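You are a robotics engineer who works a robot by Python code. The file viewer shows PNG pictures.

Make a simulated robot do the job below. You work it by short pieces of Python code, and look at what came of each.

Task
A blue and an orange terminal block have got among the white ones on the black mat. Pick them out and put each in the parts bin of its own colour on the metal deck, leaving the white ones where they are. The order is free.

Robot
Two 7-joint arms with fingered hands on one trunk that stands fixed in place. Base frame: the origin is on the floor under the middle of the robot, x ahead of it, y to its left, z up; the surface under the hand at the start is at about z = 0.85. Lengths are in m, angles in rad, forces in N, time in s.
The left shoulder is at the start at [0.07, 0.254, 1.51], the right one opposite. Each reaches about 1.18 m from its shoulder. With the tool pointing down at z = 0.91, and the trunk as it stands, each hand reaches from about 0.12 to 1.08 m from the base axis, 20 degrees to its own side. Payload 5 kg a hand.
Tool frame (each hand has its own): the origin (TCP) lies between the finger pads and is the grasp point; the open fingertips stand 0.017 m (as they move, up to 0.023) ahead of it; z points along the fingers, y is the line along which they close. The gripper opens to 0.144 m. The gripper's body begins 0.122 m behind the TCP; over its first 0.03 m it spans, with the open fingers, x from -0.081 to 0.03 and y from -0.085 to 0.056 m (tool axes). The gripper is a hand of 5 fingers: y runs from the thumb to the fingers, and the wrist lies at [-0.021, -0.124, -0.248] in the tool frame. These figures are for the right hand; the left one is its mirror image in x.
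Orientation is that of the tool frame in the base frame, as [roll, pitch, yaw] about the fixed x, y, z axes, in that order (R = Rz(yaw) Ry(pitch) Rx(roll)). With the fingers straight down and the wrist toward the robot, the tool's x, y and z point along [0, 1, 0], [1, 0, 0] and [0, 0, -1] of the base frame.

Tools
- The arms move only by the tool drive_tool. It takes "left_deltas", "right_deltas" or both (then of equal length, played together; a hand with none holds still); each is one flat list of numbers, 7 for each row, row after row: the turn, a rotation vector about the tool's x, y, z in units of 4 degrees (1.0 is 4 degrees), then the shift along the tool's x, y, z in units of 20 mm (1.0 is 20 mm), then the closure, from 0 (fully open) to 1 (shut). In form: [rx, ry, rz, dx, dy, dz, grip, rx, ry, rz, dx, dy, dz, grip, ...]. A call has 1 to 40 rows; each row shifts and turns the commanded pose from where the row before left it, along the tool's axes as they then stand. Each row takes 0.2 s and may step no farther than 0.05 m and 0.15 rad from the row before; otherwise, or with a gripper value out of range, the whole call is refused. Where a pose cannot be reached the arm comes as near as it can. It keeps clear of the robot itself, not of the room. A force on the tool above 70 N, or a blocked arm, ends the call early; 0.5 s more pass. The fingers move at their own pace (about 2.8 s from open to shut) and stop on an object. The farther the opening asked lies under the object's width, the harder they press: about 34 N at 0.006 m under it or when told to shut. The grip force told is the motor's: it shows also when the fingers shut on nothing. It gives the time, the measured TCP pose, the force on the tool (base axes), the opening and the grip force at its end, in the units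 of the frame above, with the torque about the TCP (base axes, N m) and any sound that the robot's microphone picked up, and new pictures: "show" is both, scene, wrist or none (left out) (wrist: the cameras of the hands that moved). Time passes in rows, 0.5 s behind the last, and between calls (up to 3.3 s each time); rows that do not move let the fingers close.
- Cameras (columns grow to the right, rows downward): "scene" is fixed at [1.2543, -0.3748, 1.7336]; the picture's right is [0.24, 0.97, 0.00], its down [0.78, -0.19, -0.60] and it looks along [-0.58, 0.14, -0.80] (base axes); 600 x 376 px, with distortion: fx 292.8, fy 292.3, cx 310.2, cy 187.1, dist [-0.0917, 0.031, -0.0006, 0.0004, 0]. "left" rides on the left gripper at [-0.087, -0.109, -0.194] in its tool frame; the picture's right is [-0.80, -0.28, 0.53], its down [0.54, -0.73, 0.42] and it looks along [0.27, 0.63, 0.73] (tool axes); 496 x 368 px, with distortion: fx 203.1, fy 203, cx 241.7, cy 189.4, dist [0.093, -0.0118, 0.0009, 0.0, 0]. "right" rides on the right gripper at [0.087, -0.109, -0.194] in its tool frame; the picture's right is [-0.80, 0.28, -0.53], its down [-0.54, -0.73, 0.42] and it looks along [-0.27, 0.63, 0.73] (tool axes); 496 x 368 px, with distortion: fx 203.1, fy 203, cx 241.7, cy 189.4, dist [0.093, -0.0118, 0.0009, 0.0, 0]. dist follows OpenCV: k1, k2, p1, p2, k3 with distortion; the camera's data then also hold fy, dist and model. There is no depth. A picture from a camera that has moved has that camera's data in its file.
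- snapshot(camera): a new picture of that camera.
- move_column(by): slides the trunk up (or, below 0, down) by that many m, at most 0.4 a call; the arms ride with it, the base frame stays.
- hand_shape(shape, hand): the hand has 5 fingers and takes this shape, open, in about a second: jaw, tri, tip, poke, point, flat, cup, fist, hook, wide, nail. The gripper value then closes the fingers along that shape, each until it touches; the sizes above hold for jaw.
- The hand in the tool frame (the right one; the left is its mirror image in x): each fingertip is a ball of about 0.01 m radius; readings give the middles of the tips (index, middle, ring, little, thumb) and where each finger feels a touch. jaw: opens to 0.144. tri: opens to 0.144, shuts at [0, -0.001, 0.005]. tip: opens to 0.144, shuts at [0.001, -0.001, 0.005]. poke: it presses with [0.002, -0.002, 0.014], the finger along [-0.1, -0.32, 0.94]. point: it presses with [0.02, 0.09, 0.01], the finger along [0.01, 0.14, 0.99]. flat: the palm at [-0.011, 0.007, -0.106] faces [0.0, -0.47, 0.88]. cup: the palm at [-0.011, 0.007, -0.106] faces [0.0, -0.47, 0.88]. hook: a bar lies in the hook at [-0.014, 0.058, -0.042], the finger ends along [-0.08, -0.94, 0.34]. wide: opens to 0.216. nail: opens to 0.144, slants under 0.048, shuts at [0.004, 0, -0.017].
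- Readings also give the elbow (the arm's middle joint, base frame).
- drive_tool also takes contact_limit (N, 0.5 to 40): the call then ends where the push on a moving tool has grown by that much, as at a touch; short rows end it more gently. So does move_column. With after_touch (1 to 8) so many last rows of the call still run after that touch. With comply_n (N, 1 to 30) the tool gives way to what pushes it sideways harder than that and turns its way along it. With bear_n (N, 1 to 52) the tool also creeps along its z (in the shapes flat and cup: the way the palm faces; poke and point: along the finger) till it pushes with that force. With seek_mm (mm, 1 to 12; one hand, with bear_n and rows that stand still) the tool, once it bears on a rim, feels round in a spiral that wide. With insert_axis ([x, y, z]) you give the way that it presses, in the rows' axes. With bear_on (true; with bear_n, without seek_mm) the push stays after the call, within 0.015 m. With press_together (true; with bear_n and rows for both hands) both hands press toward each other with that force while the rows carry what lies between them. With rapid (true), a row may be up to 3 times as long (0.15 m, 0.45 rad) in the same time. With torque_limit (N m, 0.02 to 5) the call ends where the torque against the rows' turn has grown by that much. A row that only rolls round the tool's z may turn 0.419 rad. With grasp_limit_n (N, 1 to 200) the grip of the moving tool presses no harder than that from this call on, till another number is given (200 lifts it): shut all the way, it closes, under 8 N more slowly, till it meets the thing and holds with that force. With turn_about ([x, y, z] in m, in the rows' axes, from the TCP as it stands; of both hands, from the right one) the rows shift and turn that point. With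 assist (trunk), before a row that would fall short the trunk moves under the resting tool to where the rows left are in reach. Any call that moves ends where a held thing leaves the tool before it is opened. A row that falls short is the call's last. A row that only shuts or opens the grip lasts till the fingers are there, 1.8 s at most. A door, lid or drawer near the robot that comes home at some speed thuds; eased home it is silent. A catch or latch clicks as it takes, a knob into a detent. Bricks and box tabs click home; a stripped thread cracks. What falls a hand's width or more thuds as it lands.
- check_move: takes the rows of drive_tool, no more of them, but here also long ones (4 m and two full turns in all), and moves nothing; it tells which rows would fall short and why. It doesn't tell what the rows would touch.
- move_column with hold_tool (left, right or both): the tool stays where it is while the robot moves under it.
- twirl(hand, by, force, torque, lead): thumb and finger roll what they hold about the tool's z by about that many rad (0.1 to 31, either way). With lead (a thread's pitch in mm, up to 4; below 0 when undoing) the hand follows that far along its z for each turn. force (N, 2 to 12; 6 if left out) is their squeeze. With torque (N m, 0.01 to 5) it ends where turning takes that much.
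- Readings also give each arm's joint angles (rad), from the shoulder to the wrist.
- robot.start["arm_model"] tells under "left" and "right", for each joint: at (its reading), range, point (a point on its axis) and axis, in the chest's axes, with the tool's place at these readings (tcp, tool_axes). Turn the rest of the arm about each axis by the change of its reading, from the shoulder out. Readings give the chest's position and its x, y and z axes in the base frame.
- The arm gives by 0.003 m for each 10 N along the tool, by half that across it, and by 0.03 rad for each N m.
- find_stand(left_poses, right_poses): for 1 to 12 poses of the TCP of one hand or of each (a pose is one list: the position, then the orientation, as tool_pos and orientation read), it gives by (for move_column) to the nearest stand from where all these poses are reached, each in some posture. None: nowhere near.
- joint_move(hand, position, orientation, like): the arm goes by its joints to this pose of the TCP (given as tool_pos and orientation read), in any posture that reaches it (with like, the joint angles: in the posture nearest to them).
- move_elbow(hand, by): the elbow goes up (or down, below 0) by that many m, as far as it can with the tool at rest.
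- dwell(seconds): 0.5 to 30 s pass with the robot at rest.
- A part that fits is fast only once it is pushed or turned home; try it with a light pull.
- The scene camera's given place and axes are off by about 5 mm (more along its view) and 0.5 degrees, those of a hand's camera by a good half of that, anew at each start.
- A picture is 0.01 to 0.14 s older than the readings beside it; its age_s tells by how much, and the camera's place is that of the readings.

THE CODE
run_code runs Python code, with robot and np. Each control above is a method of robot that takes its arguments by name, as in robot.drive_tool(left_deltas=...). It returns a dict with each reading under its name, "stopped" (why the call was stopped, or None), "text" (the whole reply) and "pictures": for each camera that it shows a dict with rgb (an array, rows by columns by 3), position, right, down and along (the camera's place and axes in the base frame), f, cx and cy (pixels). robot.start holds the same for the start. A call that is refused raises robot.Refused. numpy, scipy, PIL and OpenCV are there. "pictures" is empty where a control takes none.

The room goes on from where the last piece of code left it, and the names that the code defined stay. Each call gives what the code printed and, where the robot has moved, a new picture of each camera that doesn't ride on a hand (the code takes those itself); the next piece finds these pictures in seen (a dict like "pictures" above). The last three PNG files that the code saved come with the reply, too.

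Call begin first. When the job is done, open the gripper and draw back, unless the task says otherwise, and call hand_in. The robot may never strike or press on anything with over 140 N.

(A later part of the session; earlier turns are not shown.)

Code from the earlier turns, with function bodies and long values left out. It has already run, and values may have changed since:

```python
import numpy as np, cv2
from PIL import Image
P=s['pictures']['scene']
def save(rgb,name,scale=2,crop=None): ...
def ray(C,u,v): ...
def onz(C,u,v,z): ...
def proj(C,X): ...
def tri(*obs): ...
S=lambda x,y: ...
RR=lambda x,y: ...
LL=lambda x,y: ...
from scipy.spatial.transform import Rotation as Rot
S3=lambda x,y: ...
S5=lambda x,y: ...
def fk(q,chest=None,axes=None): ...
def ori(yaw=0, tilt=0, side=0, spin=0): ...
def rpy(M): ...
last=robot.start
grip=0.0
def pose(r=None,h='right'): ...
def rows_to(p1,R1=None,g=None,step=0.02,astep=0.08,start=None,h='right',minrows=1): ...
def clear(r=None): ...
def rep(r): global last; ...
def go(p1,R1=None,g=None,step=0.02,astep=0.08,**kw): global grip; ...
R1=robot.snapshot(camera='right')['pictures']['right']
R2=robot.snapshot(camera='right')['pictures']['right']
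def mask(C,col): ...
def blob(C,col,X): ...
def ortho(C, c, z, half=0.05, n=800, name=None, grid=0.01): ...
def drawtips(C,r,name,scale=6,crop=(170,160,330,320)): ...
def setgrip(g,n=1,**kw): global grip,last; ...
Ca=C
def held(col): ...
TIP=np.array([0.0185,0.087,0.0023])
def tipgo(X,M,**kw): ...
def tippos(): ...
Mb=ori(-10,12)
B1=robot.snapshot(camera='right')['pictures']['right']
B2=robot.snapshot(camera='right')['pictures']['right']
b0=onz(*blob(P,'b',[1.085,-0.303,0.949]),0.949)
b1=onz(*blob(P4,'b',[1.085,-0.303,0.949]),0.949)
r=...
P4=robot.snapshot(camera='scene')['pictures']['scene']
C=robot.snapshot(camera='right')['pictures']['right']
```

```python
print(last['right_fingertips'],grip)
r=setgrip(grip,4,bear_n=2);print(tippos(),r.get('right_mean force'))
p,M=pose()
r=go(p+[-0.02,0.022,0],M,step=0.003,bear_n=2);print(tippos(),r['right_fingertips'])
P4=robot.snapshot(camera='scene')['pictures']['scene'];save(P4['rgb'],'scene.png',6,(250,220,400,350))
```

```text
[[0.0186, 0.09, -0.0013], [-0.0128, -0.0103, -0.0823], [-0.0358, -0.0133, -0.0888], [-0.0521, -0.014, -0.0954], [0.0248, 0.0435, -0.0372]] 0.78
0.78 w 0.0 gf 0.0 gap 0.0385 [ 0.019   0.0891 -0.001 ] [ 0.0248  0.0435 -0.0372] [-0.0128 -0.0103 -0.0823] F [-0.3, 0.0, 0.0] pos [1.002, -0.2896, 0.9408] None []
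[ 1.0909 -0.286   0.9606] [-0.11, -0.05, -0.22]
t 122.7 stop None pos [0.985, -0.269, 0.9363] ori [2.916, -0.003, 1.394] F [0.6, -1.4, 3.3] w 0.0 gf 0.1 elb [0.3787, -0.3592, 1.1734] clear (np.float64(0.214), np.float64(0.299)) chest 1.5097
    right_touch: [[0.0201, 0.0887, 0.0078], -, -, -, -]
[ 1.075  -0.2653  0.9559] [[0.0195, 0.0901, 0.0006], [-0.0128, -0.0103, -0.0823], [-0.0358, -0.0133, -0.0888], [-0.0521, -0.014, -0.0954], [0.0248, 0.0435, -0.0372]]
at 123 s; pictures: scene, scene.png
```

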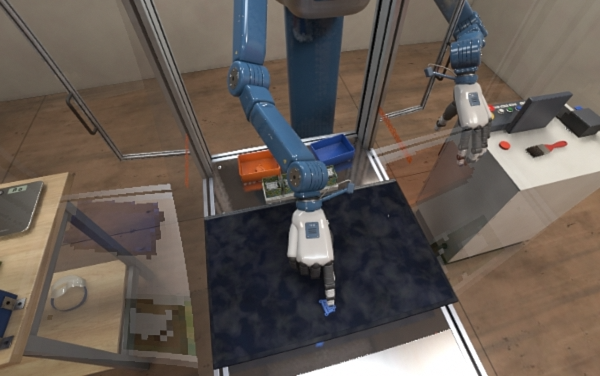

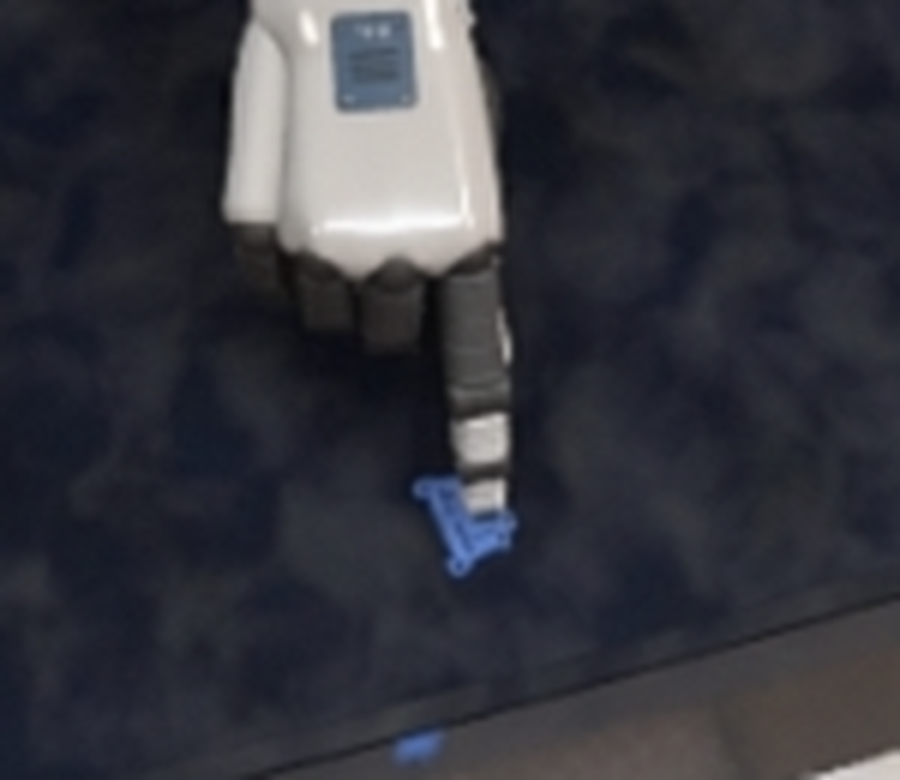

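```python
def drag(xy,yaw,n=2):
    p,M=pose();t=np.array(last['right_fingertips'][0]);tp=p+M@t
    M1=Rot.from_euler('z',yaw,degrees=True).as_matrix()@M
    r=go(np.array([xy[0],xy[1],tp[2]])-M1@t,M1,step=0.004,astep=0.03,bear_n=n);print(tippos())
    return r
r=drag([1.035,-0.205],15)
P4=robot.snapshot(camera='scene')['pictures']['scene'];save(P4['rgb'],'scene.png',6,(270,200,420,330))
```

```text
t 125.8 stop None pos [0.9486, -0.2327, 0.9363] ori [2.912, -0.004, 1.653] F [0.6, -1.4, 4.7] w 0.0 gf 0.1 elb [0.3546, -0.3965, 1.1643] clear (np.float64(0.176), np.float64(0.272)) chest 1.5096
    right_touch: [[0.0187, 0.0873, 0.0075], -, -, -, -]
[ 1.0332 -0.207   0.956 ]
at 126 s; pictures: scene, scene.png
```

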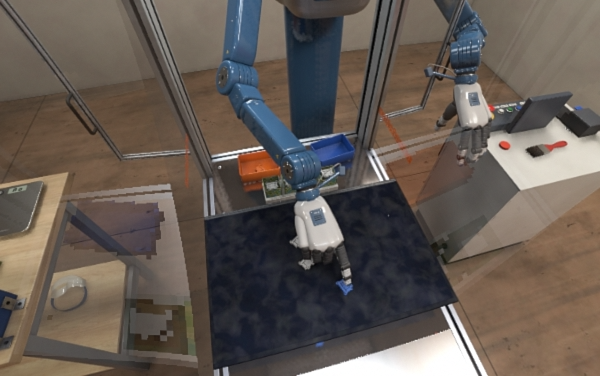

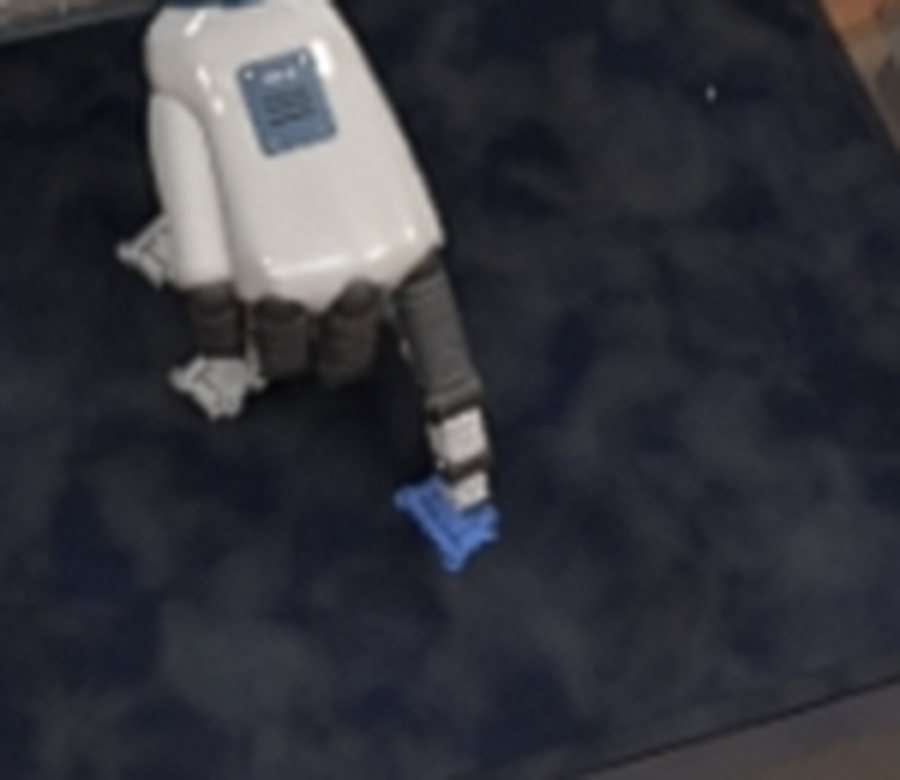

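```python
r=drag([0.975,-0.135],22)
p,M=pose()
r=go(p+[0,0,0.04],M,step=0.006)
r=tipgo([0.96,-0.17,1.04],ori(-10,10),step=0.01,astep=0.06)
r=rep(robot.dwell(seconds=0.5))
B3=robot.snapshot(camera='right')['pictures']['right'];save(B3['rgb'],'right.png',3)
P4=robot.snapshot(camera='scene')['pictures']['scene']
Image.fromarray(np.hstack([ortho(C,[0.975,-0.14],0.949,n=600) for C in (B3,P4)])).save('ortho.png')
```

```text
t 129.4 stop None pos [0.9072, -0.1901, 0.9368] ori [2.914, -0.011, 2.037] F [1.1, 0.7, 3.2] w 0.0 gf 0.0 elb [0.3462, -0.4385, 1.1797] clear (np.float64(0.131), np.float64(0.229)) chest 1.5096
    right_touch: [[0.0193, 0.0871, 0.008], -, -, -, -]
[ 0.9758 -0.1335  0.9574]
t 131.2 stop None pos [0.9046, -0.189, 0.9758] ori [2.925, -0.012, 2.038] F [0.0, 0.0, -0.2] w 0.1366 gf 0.1 elb [0.3502, -0.4532, 1.1886] clear (np.float64(0.12), np.float64(0.23)) chest 1.5096
t 133.8 stop None pos [0.873, -0.1728, 1.0264] ori [2.959, 0.002, 1.397] F [0.6, -0.8, -1.0] w 0.1366 gf 0.1 elb [0.3375, -0.377, 1.1426] clear (np.float64(0.199), np.float64(0.203)) chest 1.5109
t 134.3 stop None pos [0.8733, -0.1728, 1.0263] ori [2.961, 0.004, 1.4] F [-0.3, -0.6, 0.8] w 0.1366 gf 0.0 elb [0.3361, -0.3776, 1.1431] clear (np.float64(0.199), np.float64(0.203)) chest 1.511
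at 134 s; pictures: scene, right.png, ortho.png
```

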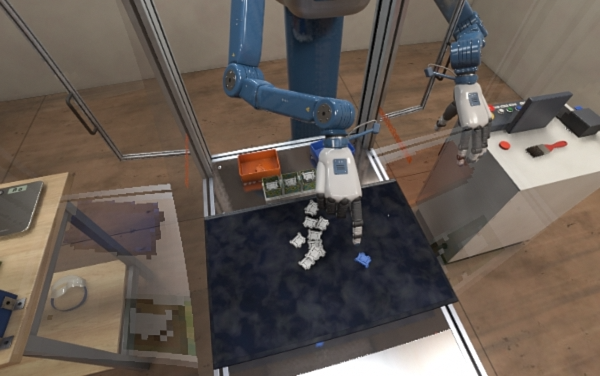

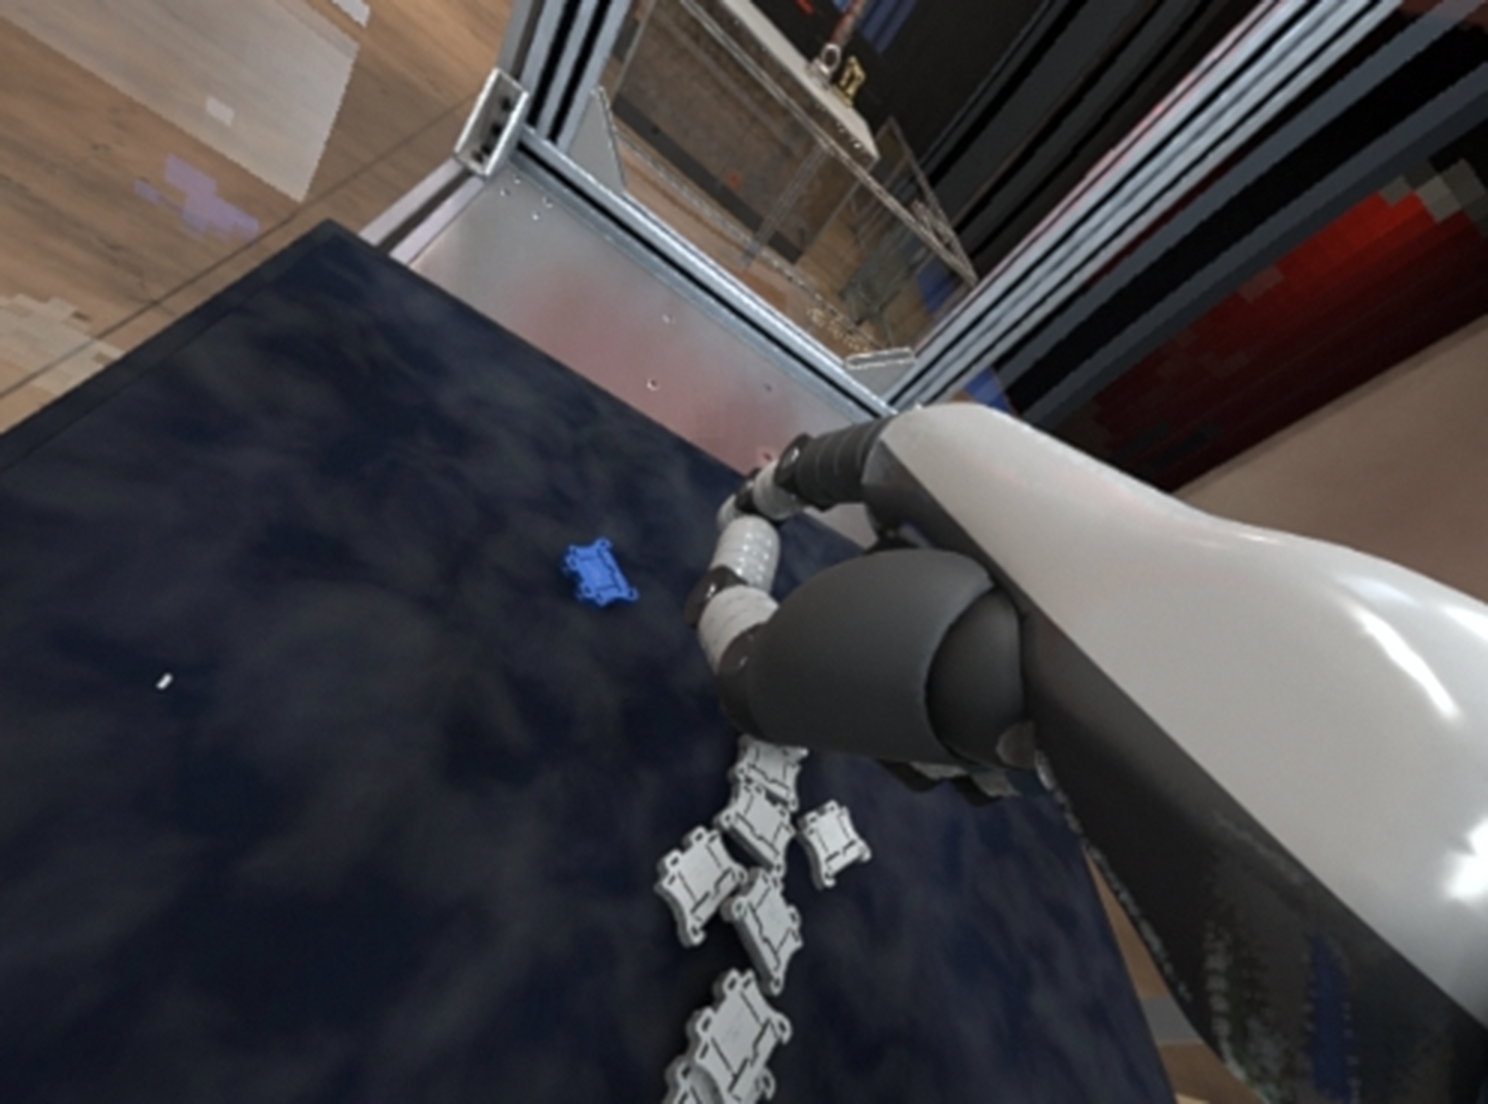

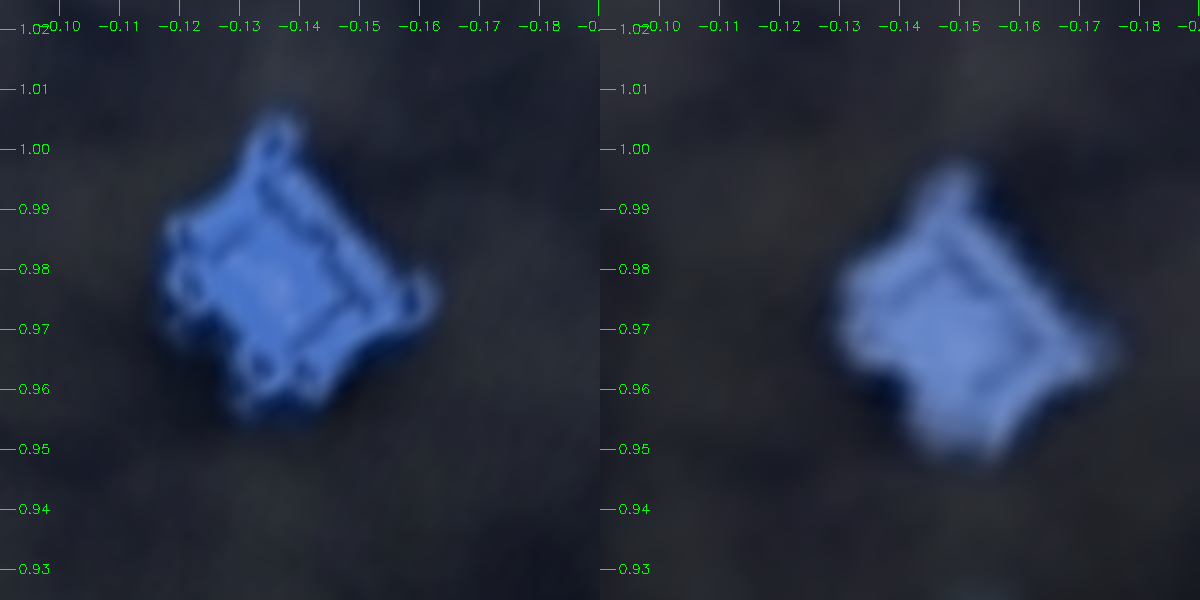

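```python
Mc=ori(-17,10)
TIP=np.array(last['right_fingertips'][0])
r=tipgo([0.977,-0.137,0.98],Mc,step=0.01,astep=0.05);print(tippos())
r=tipgo([0.977,-0.137,0.950],Mc,step=0.002,contact_limit=2.5);print(tippos())
r=setgrip(grip,6,bear_n=2.5);print(tippos(),r.get('right_mean force'))
r=drag([0.94,-0.115],34)
p,M=pose()
r=go(p+[0,0,0.035],M,step=0.006)
r=go([0.91,-0.14,1.04],ori(-10),step=0.01,astep=0.06)
r=rep(robot.hand_shape(shape='nail',hand='right'))
for g in (0.3,0.7): r=setgrip(g,4)
r=rep(robot.dwell(seconds=0.5));print(r['right_fingertips'])
B4=robot.snapshot(camera='right')['pictures']['right'];save(B4['rgb'],'right.png',3)
P4=robot.snapshot(camera='scene')['pictures']['scene']
Image.fromarray(np.hstack([ortho(C,[0.94,-0.115],0.949,n=600) for C in (B4,P4)])).save('ortho.png')
```

```text
t 136.5 stop None pos [0.8883, -0.1313, 0.9655] ori [2.975, -0.001, 1.274] F [0.0, 0.2, -0.1] w 0.1366 gf 0.1 elb [0.3543, -0.3283, 1.1442] clear (np.float64(0.243), np.float64(0.142)) chest 1.5111
[ 0.9773 -0.1376  0.9792]
t 139.9 stop stopped in row 15 (right hand): the force on the tool changed by as much as was asked; the commanded pose now lies on the row's line, as far along as the tool got pos [0.8872, -0.1298, 0.9428] ori [2.962, -0.002, 1.274] F [0.0, 1.0, 2.5] w 0.0001 gf 0.0 elb [0.3447, -0.3237, 1.1386] clear (np.float64(0.247), np.float64(0.141)) chest 1.5111
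    right_touch: [[0.0188, 0.0886, 0.0092], -, -, -, -]
[ 0.9773 -0.1379  0.9585]
0.78 w 0.0001 gf 0.0 gap 0.0387 [0.0199 0.0886 0.    ] [ 0.0248  0.0435 -0.0372] [-0.0128 -0.0103 -0.0823] F [0.2, 0.3, 1.9] pos [0.8876, -0.13, 0.9419] None ['right_touch: [[0.0195, 0.0877, 0.0078], -, -, -, -]']
[ 0.9768 -0.1366  0.9578] [-0.09, 0.1, 1.9]
t 146.2 stop None pos [0.8628, -0.161, 0.9407] ori [2.955, -0.006, 1.857] F [1.9, -0.1, 3.5] w 0.0001 gf 0.0 elb [0.3266, -0.4448, 1.1673] clear (np.float64(0.131), np.float64(0.199)) chest 1.5113
    right_touch: [[0.0206, 0.0874, 0.0073], -, -, -, -]
[ 0.9407 -0.1174  0.9573]
t 147.8 stop None pos [0.8628, -0.1622, 0.973] ori [2.968, -0.006, 1.867] F [-0.4, 0.4, -0.4] w 0.1363 gf 0.1 elb [0.3342, -0.4506, 1.1765] clear (np.float64(0.121), np.float64(0.202)) chest 1.5113
t 150.1 stop None pos [0.9098, -0.1385, 1.0411] ori [3.136, 0.002, 1.392] F [-0.2, 0.0, 0.1] w 0.1363 gf 0.0 elb [0.4106, -0.3522, 1.2007] clear (np.float64(0.218), np.float64(0.176)) chest 1.5102
t 151.0 stop None pos [0.9103, -0.139, 1.0409] ori [-3.141, 0.001, 1.393] F [0.0, -0.1, -0.1] w 0.1387 gf 0.0 elb [0.4118, -0.3516, 1.2032] clear (np.float64(0.218), np.float64(0.176)) chest 1.5102
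0.3 w 0.1014 gf 0.1 gap 0.1035 [-0.0001  0.0609  0.0061] [-0.0005 -0.0626  0.0032] [-0.0122 -0.0052 -0.0672] F [0.0, 0.3, -0.4] pos [0.9098, -0.1386, 1.0418] None []
0.7 w 0.042 gf 0.0 gap 0.0458 [ 0.002   0.0322 -0.0164] [ 0.0026 -0.0336 -0.0182] [-0.0135 -0.0052 -0.0675] F [-0.3, 0.6, 0.9] pos [0.9099, -0.1387, 1.0418] None []
t 155.7 stop None pos [0.9099, -0.1386, 1.0418] ori [-3.141, 0.001, 1.393] F [-0.2, 0.9, 0.5] w 0.042 gf 0.1 elb [0.4118, -0.3516, 1.2032] clear (np.float64(0.218), np.float64(0.176)) chest 1.5102
[[0.002, 0.0322, -0.0164], [-0.0135, -0.0052, -0.0675], [-0.0348, -0.0101, -0.0786], [-0.0515, -0.0103, -0.0879], [0.0026, -0.0336, -0.0182]]
at 156 s; pictures: scene, right.png, ortho.png
```

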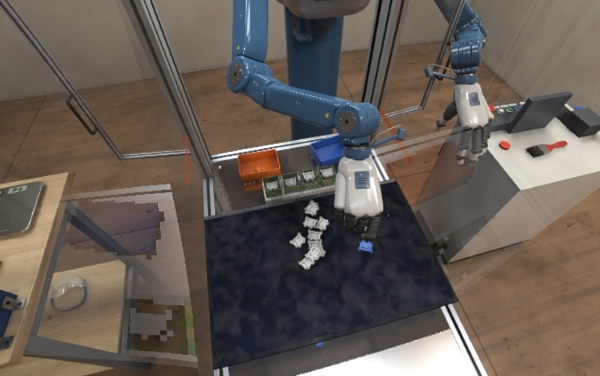

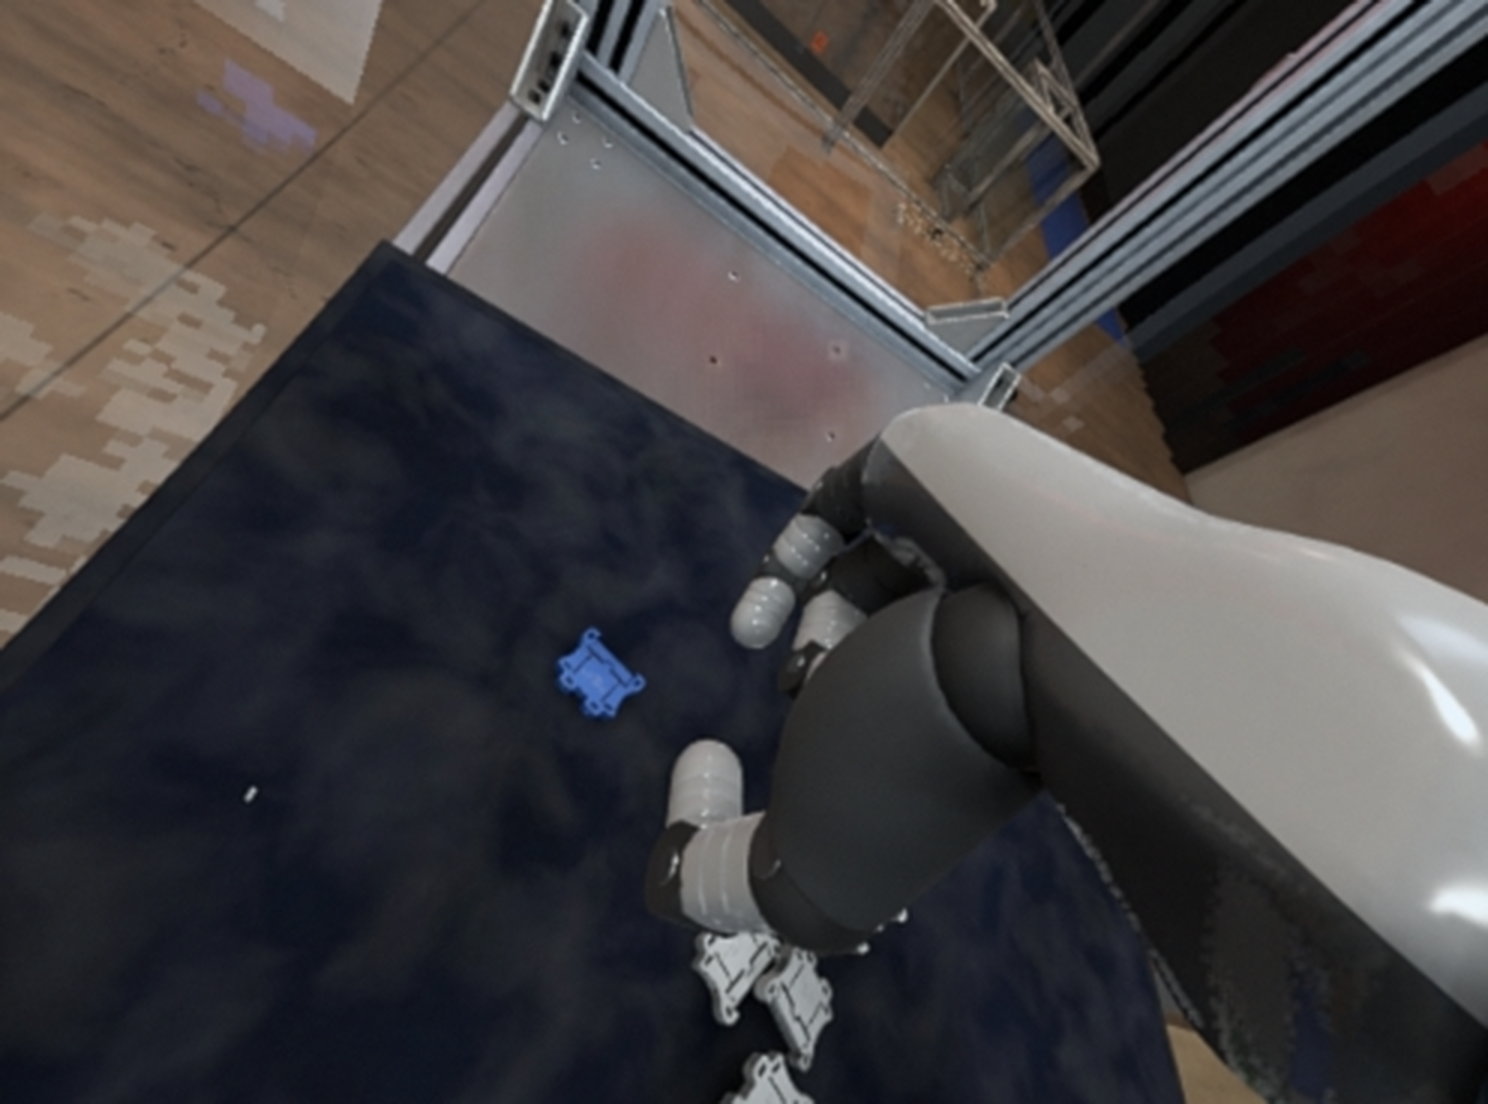

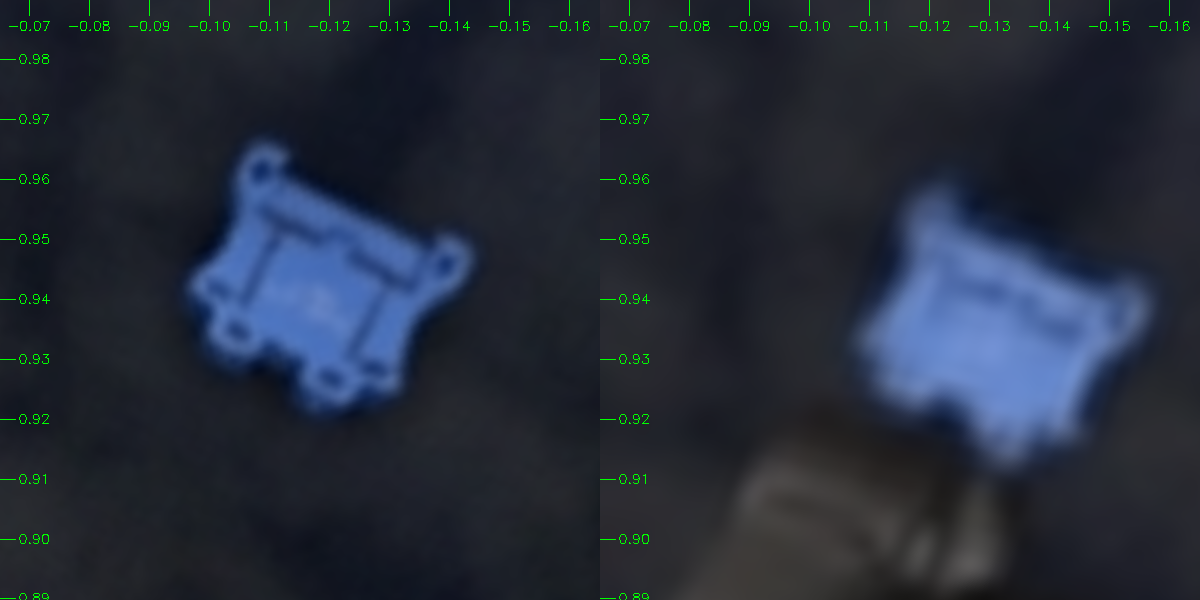

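```python
print('left panel',tri((R1,140/3,112/3),(R2,100/3,270/3),(Ca,588/3,140/3)))
print('mat left edge',onz(B4,385/3,243/3,0.941),onz(B4,0,655/3,0.941))
Mg=ori(-25)
tgt=np.array([0.9425,-0.1185,0])-Mg@np.array([0.002,-0.0007,0])
print('camera would be at',tgt+[0,0,0.936]+Mg@np.array([0.087,-0.109,-0.194]))
print(robot.check_move(right_deltas=rows_to(tgt+[0,0,0.93],Mg))['text'])
```

```text
left panel (array([0.7403, 0.0796, 1.0598]), [0.0014, 0.0026, 0.0013])
mat left edge [1.15151766 0.06798523 0.941     ] [0.88483511 0.06903883 0.941     ]
camera would be at [0.88026942 0.00430572 1.13      ]
every row is in reach
right fingertips at the last pose, as now bent (base frame): [[0.972, -0.132, 0.946], [0.932, -0.13, 0.997], [0.919, -0.148, 1.008], [0.91, -0.162, 1.018], [0.914, -0.104, 0.947]]
at 156 s; pictures: scene
```

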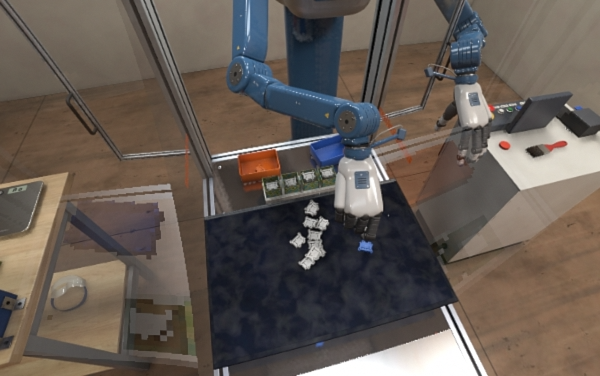

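```python
r=go(tgt+[0,0,1.0],Mg,step=0.008,astep=0.04)
r=go(tgt+[0,0,0.958],Mg,step=0.005,contact_limit=2.5)
r=rep(robot.dwell(seconds=0.5))
B5=robot.snapshot(camera='right')['pictures']['right']
drawtips(B5,r,'tips.png')
ortho(B5,[0.94,-0.115],0.949,n=700,name='ortho.png');print(tgt)
```

```text
t 157.6 stop None pos [0.9425, -0.1216, 0.9987] ori [-3.139, 0.002, 1.135] F [-0.4, 0.9, 0.4] w 0.042 gf 0.1 elb [0.4333, -0.289, 1.2155] clear (np.float64(0.282), np.float64(0.127)) chest 1.5116
t 160.0 stop None pos [0.9431, -0.1169, 0.9582] ori [3.141, 0.002, 1.136] F [-0.3, 0.3, 0.3] w 0.042 gf 0.0 elb [0.4274, -0.2835, 1.2079] clear (np.float64(0.288), np.float64(0.123)) chest 1.5088
t 160.5 stop None pos [0.943, -0.1172, 0.9582] ori [3.139, 0.002, 1.136] F [-1.3, 0.3, -0.3] w 0.042 gf 0.1 elb [0.4274, -0.2835, 1.2079] clear (np.float64(0.288), np.float64(0.123)) chest 1.5088
[ 0.94228918 -0.12060845  0.        ]
at 160 s; pictures: scene, tips.png, ortho.png
```

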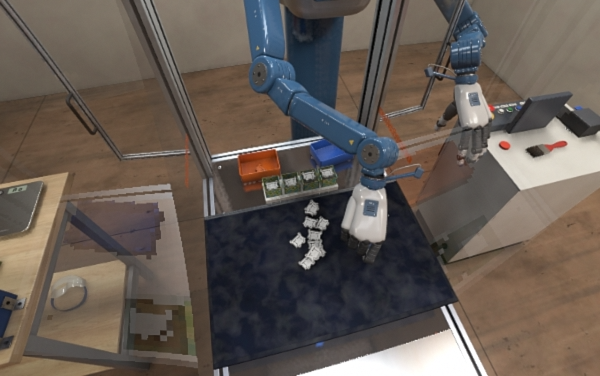

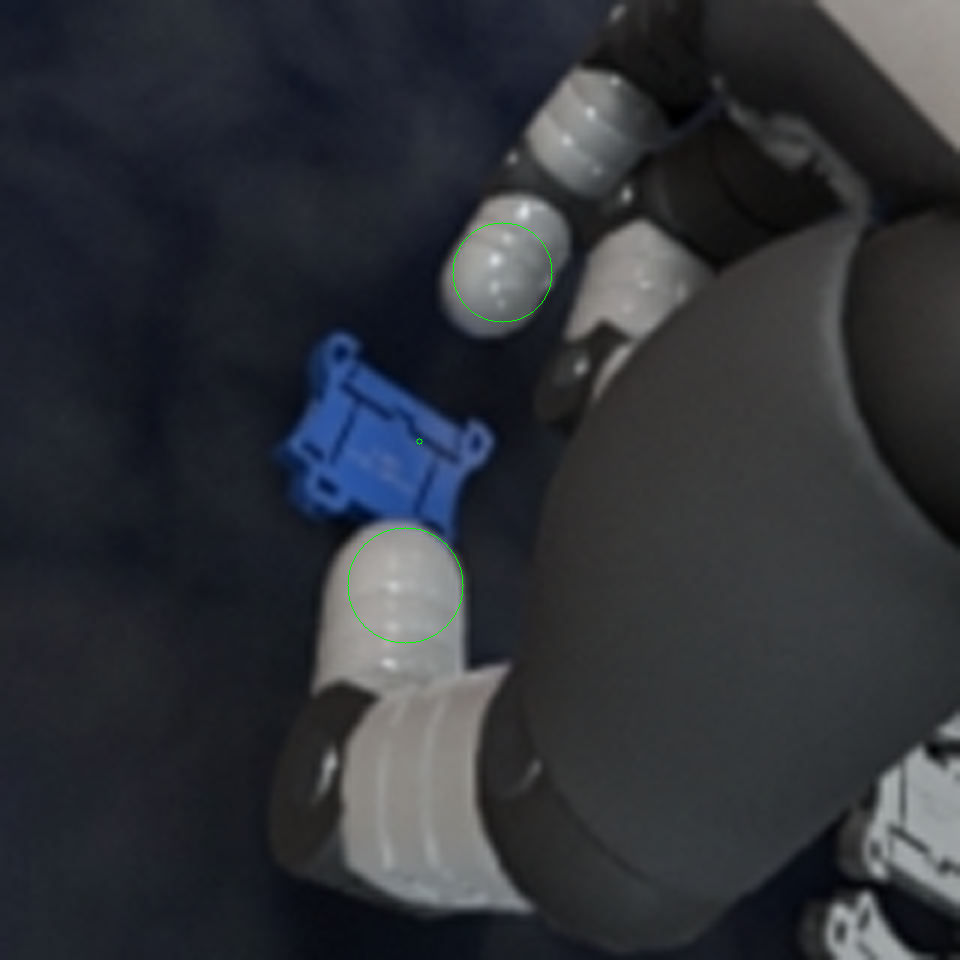

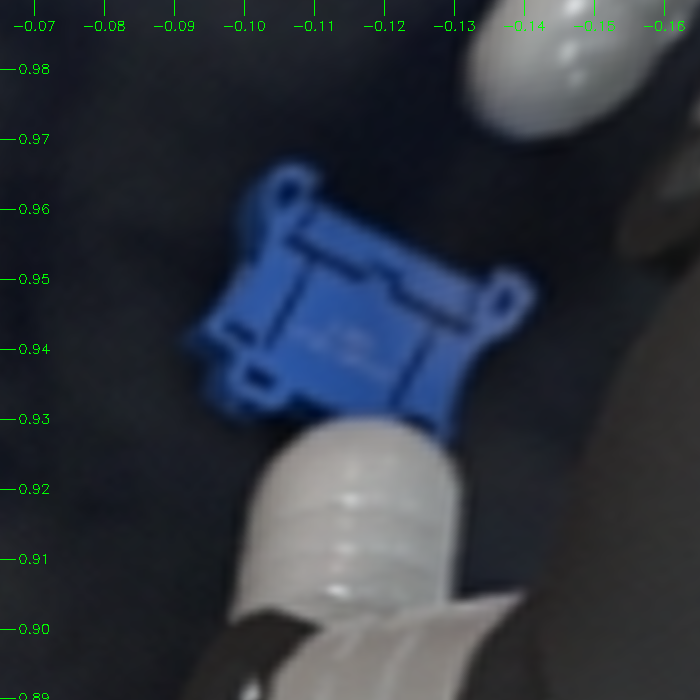

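```python
r=go([0.9428,-0.118,0.928],ori(-26),step=0.002,contact_limit=2.5)
if last['right_tool_pos'][2]<0.9395:
    r=setgrip(0.7,5,bear_n=3)
    r=setgrip(1.0,8,bear_n=3,grasp_limit_n=6)
    C=robot.snapshot(camera='right')['pictures']['right'];drawtips(C,r,'tips0.png')
    p,M=pose()
    r=go(p+[0,0,0.032],M,step=0.008)
    r=rep(robot.dwell(seconds=1.5));print(r['right_fingertips'])
C=robot.snapshot(camera='right')['pictures']['right'];drawtips(C,r,'tips.png')
```

```text
t 163.8 stop stopped in row 14 (right hand): the force on the tool changed by as much as was asked; the commanded pose now lies on the row's line, as far along as the tool got pos [0.9431, -0.1179, 0.9358] ori [3.133, -0.004, 1.118] F [-0.6, -1.1, 0.6] w 0.0421 gf 0.0 elb [0.4269, -0.2783, 1.2025] clear (np.float64(0.295), np.float64(0.122)) chest 1.5088
    right_touch: [[0.0076, 0.027, -0.0049], -, -, -, -]
0.7 w 0.0425 gf 0.0 gap 0.0458 [ 0.002   0.0322 -0.0164] [ 0.0026 -0.0336 -0.0182] [-0.0135 -0.0052 -0.0675] F [0.5, -0.7, 3.5] pos [0.9437, -0.1184, 0.9352] None ['right_touch: [[0.0069, 0.0275, -0.0055], -, -, -, -]']
1.0 w 0.0228 gf 5.1 gap 0.024 [ 0.0032  0.0207 -0.0164] [ 0.003  -0.0233 -0.0183] [-0.0121 -0.0038 -0.0787] F [-0.6, -0.4, 3.3] pos [0.9438, -0.1185, 0.9352] None ['right_touch: [[0.0055, 0.0133, -0.0118], -, -, -, [0.0061, -0.0162, -0.0133]]']
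t 169.2 stop None pos [0.942, -0.1187, 0.9678] ori [3.134, -0.004, 1.119] F [0.0, -0.5, 0.2] w 0.0207 gf 5.4 elb [0.4279, -0.2858, 1.2062] clear (np.float64(0.288), np.float64(0.124)) chest 1.5091
    right_touch: [[0.0041, 0.0136, -0.012], -, -, -, [0.0059, -0.016, -0.0075]]
t 170.7 stop None pos [0.942, -0.1187, 0.9677] ori [3.134, -0.004, 1.119] F [-0.1, -0.5, 0.3] w 0.0206 gf 5.9 elb [0.4279, -0.2858, 1.2062] clear (np.float64(0.288), np.float64(0.124)) chest 1.5097
    right_touch: [[0.0056, 0.0134, -0.0122], -, -, -, [0.006, -0.0159, -0.0076]]
[[0.0039, 0.0198, -0.0162], [-0.0122, -0.0039, -0.0836], [-0.0361, -0.0059, -0.0936], [-0.0528, -0.0077, -0.0999], [0.0042, -0.0226, -0.0182]]
at 171 s; pictures: scene, tips0.png, tips.png
```

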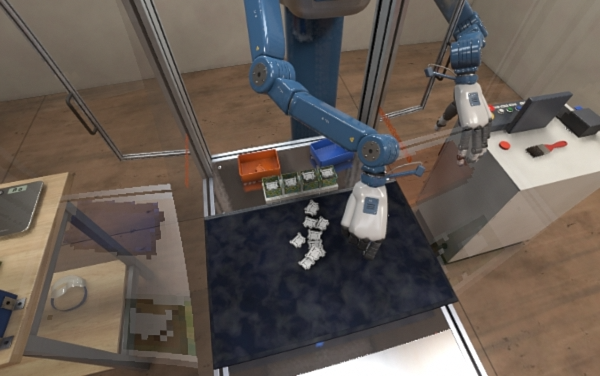

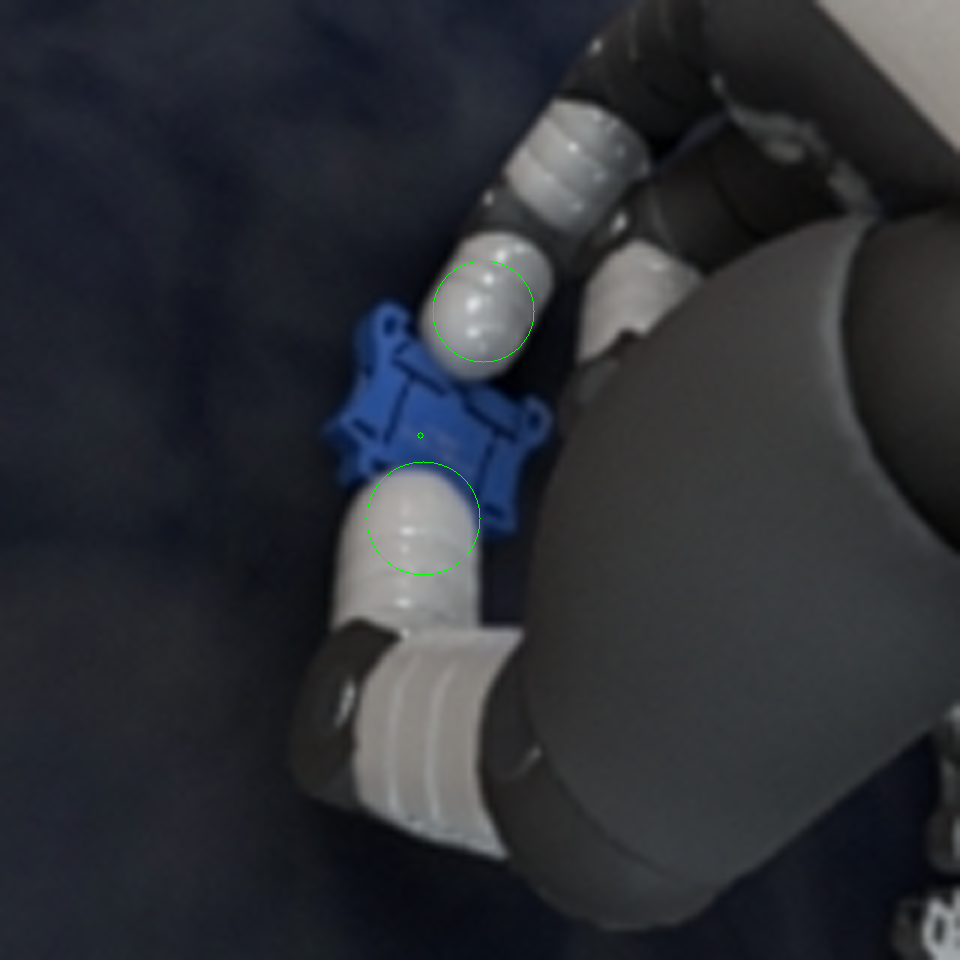

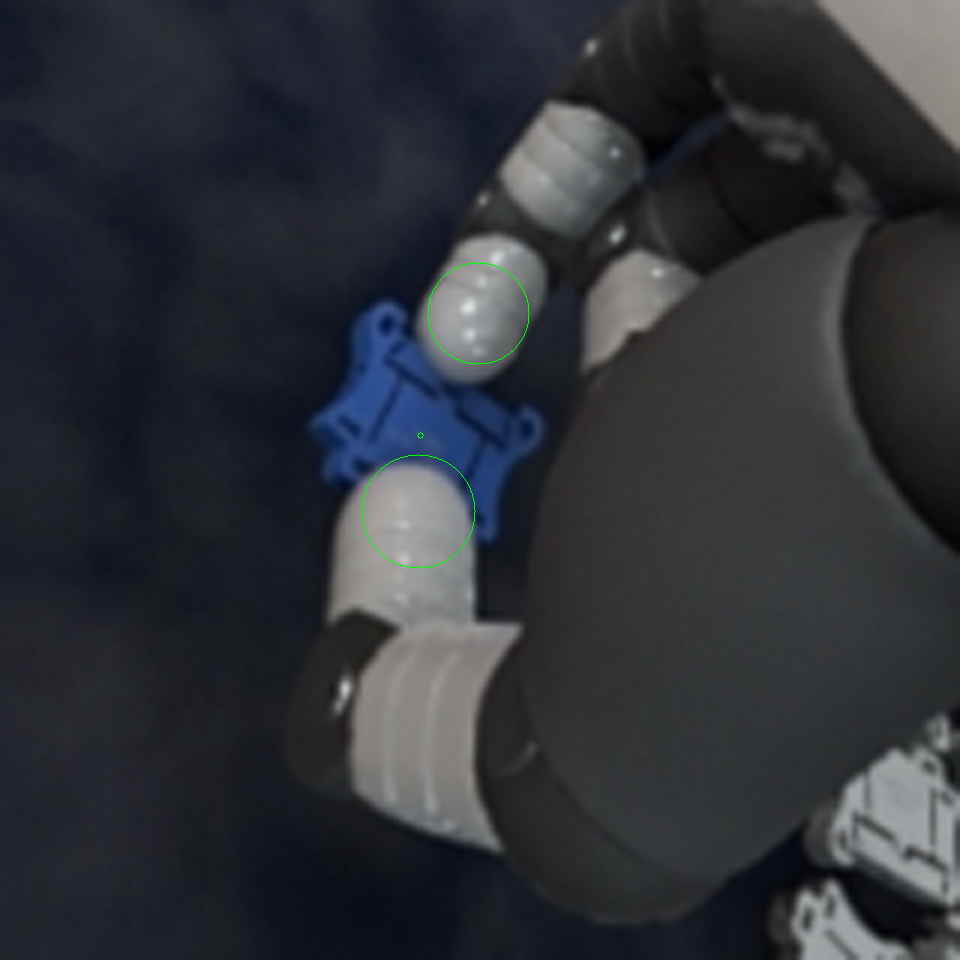

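```python
bc=[onz(Ca,u/3,v/3,0.897) for u,v in ((325,670),(588,812),(468,1052),(100,912))]
print(np.round(bc,3),np.mean(bc,0))
def held(col):
    C=robot.snapshot(camera='right')['pictures']['right']
    return C,last['right_grip_width']>0.012 and 'right_touch' in last['text']
for p,y in (([0.88,-0.11,1.0],-10),([0.77,-0.105,1.035],5),([0.66,-0.10,1.04],15),([0.56,-0.095,1.035],25),([0.51,-0.09,1.0],35)):
    r=go(p,ori(y),step=0.013,astep=0.04)
    C,ok=held('b')
    if not ok or r['stopped'] or min(clear())<0.1: break
save(C['rgb'],'right.png',3);print(r['right_joint angles'])
print(robot.check_move(right_deltas=rows_to([0.492,-0.083,0.95],ori(72),astep=0.05))['text'])
```

```text
[[ 0.53  -0.002  0.897]
 [ 0.555 -0.144  0.897]
 [ 0.457 -0.159  0.897]
 [ 0.432 -0.02   0.897]] [ 0.4933034  -0.08106636  0.897     ]
t 172.7 stop None pos [0.8804, -0.1087, 1.0003] ori [-3.138, 0.003, 1.395] F [0.2, 0.5, -0.2] w 0.0205 gf 5.7 elb [0.3939, -0.3467, 1.1806] clear (np.float64(0.227), np.float64(0.147)) chest 1.5095
    right_touch: [[0.0043, 0.013, -0.0116], -, -, -, [0.0058, -0.0157, -0.0081]]
t 175.0 stop None pos [0.7685, -0.1054, 1.0333] ori [3.141, -0.003, 1.659] F [0.4, -0.5, -0.2] w 0.0205 gf 5.6 elb [0.3347, -0.4183, 1.156] clear (np.float64(0.154), np.float64(0.145)) chest 1.5092
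    right_touch: [[0.0043, 0.0127, -0.012], -, -, -, [0.005, -0.016, -0.0065]]
t 177.3 stop None pos [0.6606, -0.1032, 1.04] ori [3.139, -0.001, 1.83] F [-0.5, 0.1, -0.6] w 0.0205 gf 6.0 elb [0.2797, -0.469, 1.1475] clear (np.float64(0.131), np.float64(0.14)) chest 1.5099
    right_touch: [[0.0054, 0.0134, -0.0121], -, -, -, [0.0063, -0.0163, -0.0069]]
t 179.5 stop None pos [0.5603, -0.0938, 1.036] ori [-3.139, -0.002, 2.007] F [-0.9, 0.2, -1.0] w 0.0205 gf 5.9 elb [0.225, -0.5103, 1.1509] clear (np.float64(0.142), np.float64(0.132)) chest 1.5099
    right_touch: [[0.005, 0.0135, -0.012], -, -, -, [0.0059, -0.0152, -0.0066]]
t 181.1 stop None pos [0.5098, -0.0892, 1.0006] ori [-3.142, 0.005, 2.188] F [0.1, -0.7, -0.4] w 0.0205 gf 6.1 elb [0.1931, -0.5396, 1.1569] clear (np.float64(0.153), np.float64(0.128)) chest 1.5094
    right_touch: [[0.0051, 0.0132, -0.0119], -, -, -, [0.0069, -0.016, -0.0072]]
[0.267, 0.707, -0.812, 2.286, 0.419, -1.265, 0.454]
every row is in reach
right fingertips at the last pose, as now bent (base frame): [[0.495, -0.063, 0.965], [0.503, -0.092, 1.032], [0.525, -0.101, 1.042], [0.541, -0.107, 1.049], [0.482, -0.104, 0.967]]
at 181 s; pictures: scene, right.png
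```

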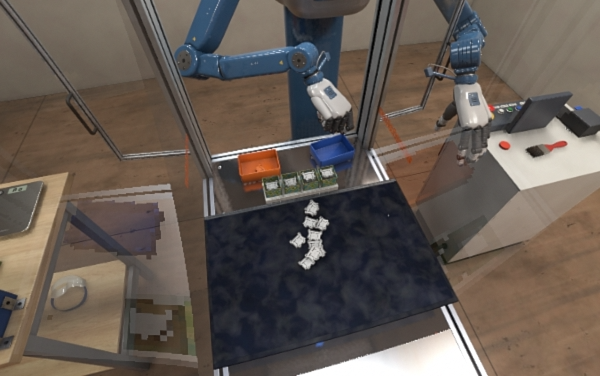

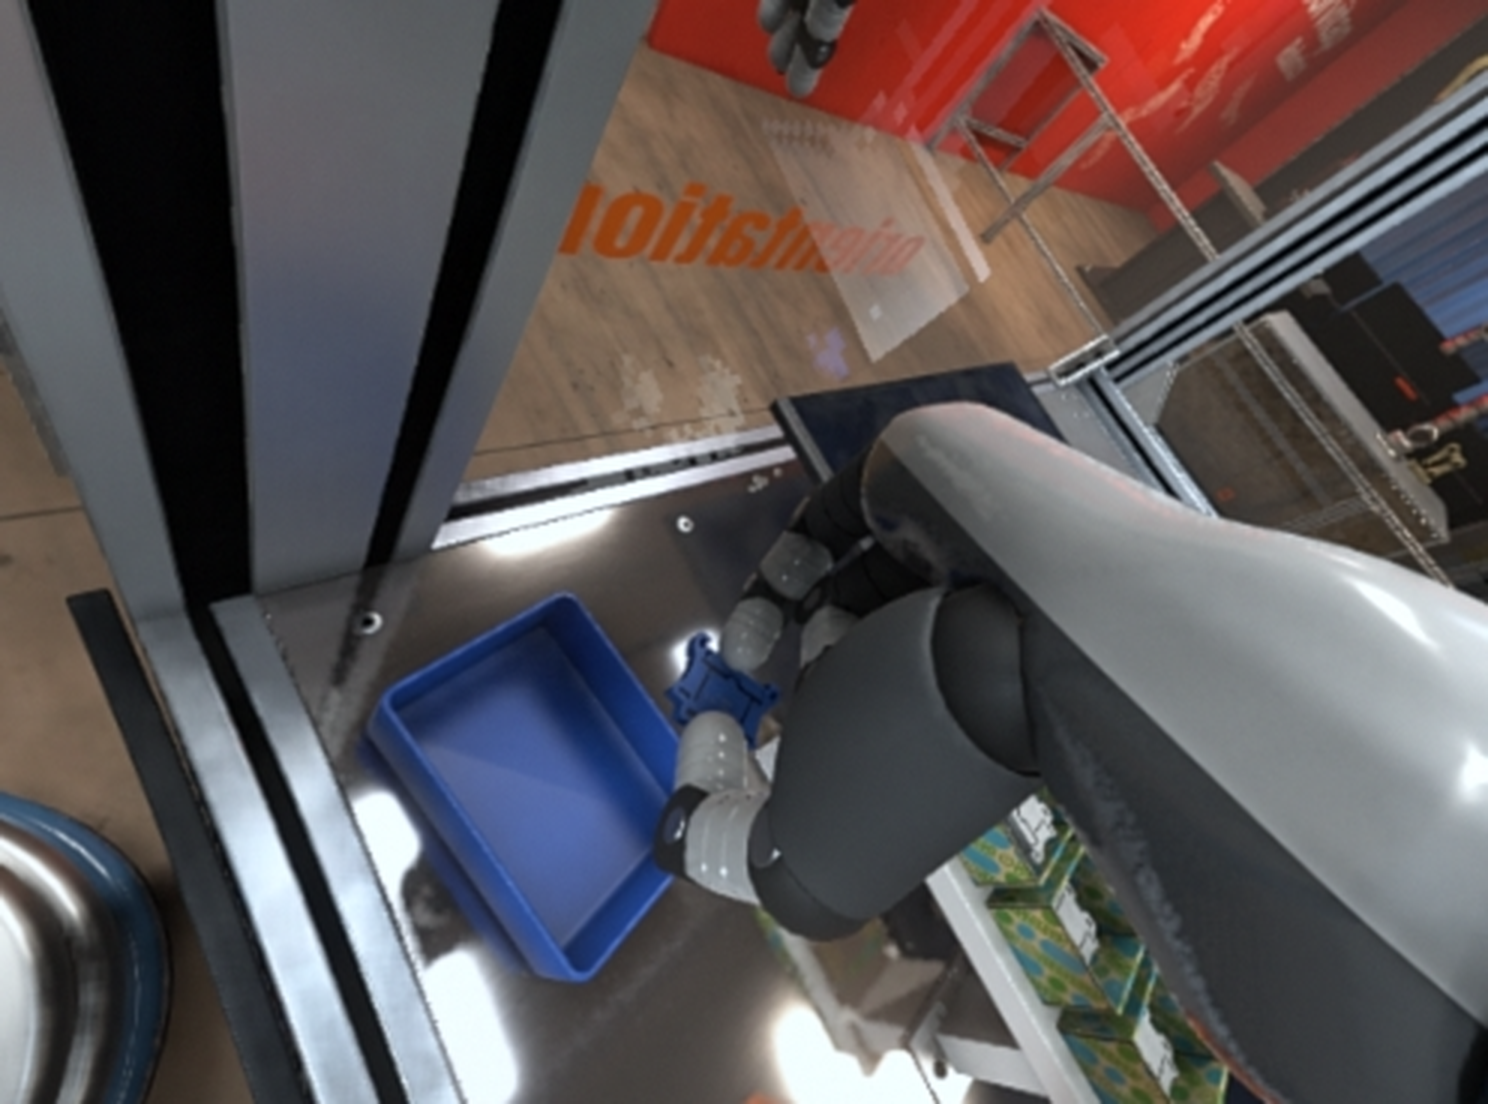

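```python
good=True
for p,y in (([0.497,-0.083,0.96],50),([0.492,-0.079,0.94],63),([0.491,-0.078,0.92],76)):
    r=go(p,ori(y),step=0.01,astep=0.04)
    if r['stopped'] or min(clear())<0.105 or 'right_touch' not in r['text']: good=False;break
if good:
    r=go([0.491,-0.078,0.85],ori(76),step=0.003,contact_limit=2.5)
C,ok=held('b');save(C['rgb'],'right.png',3);print(r['right_joint angles'])
```

```text
t 182.8 stop None pos [0.4979, -0.084, 0.9595] ori [-3.137, -0.004, 2.441] F [-0.1, 0.8, 0.0] w 0.0205 gf 6.2 elb [0.1928, -0.5557, 1.1735] clear (np.float64(0.137), np.float64(0.122)) chest 1.5094
    right_touch: [[0.005, 0.0128, -0.0116], -, -, -, [0.007, -0.0166, -0.0069]]
t 184.5 stop None pos [0.4917, -0.0798, 0.9375] ori [3.137, 0.003, 2.663] F [0.6, 0.5, -0.2] w 0.0191 gf 5.9 elb [0.2109, -0.5649, 1.1903] clear (np.float64(0.119), np.float64(0.117)) chest 1.5094
    right_touch: [[0.0027, 0.0119, -0.0104], -, -, -, [0.0064, -0.0175, -0.0064]]
t 186.2 stop None pos [0.4913, -0.0771, 0.9214] ori [-3.138, 0.002, 2.896] F [-0.3, 0.1, 0.1] w 0.0191 gf 5.7 elb [0.2439, -0.5651, 1.204] clear (np.float64(0.096), np.float64(0.115)) chest 1.5098
    right_touch: [[0.0031, 0.0123, -0.0099], -, -, -, [0.0054, -0.0168, -0.0062]]
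[0.454, 0.791, -1.049, 2.044, 0.976, -0.941, -0.347]
at 186 s; pictures: scene, right.png
```

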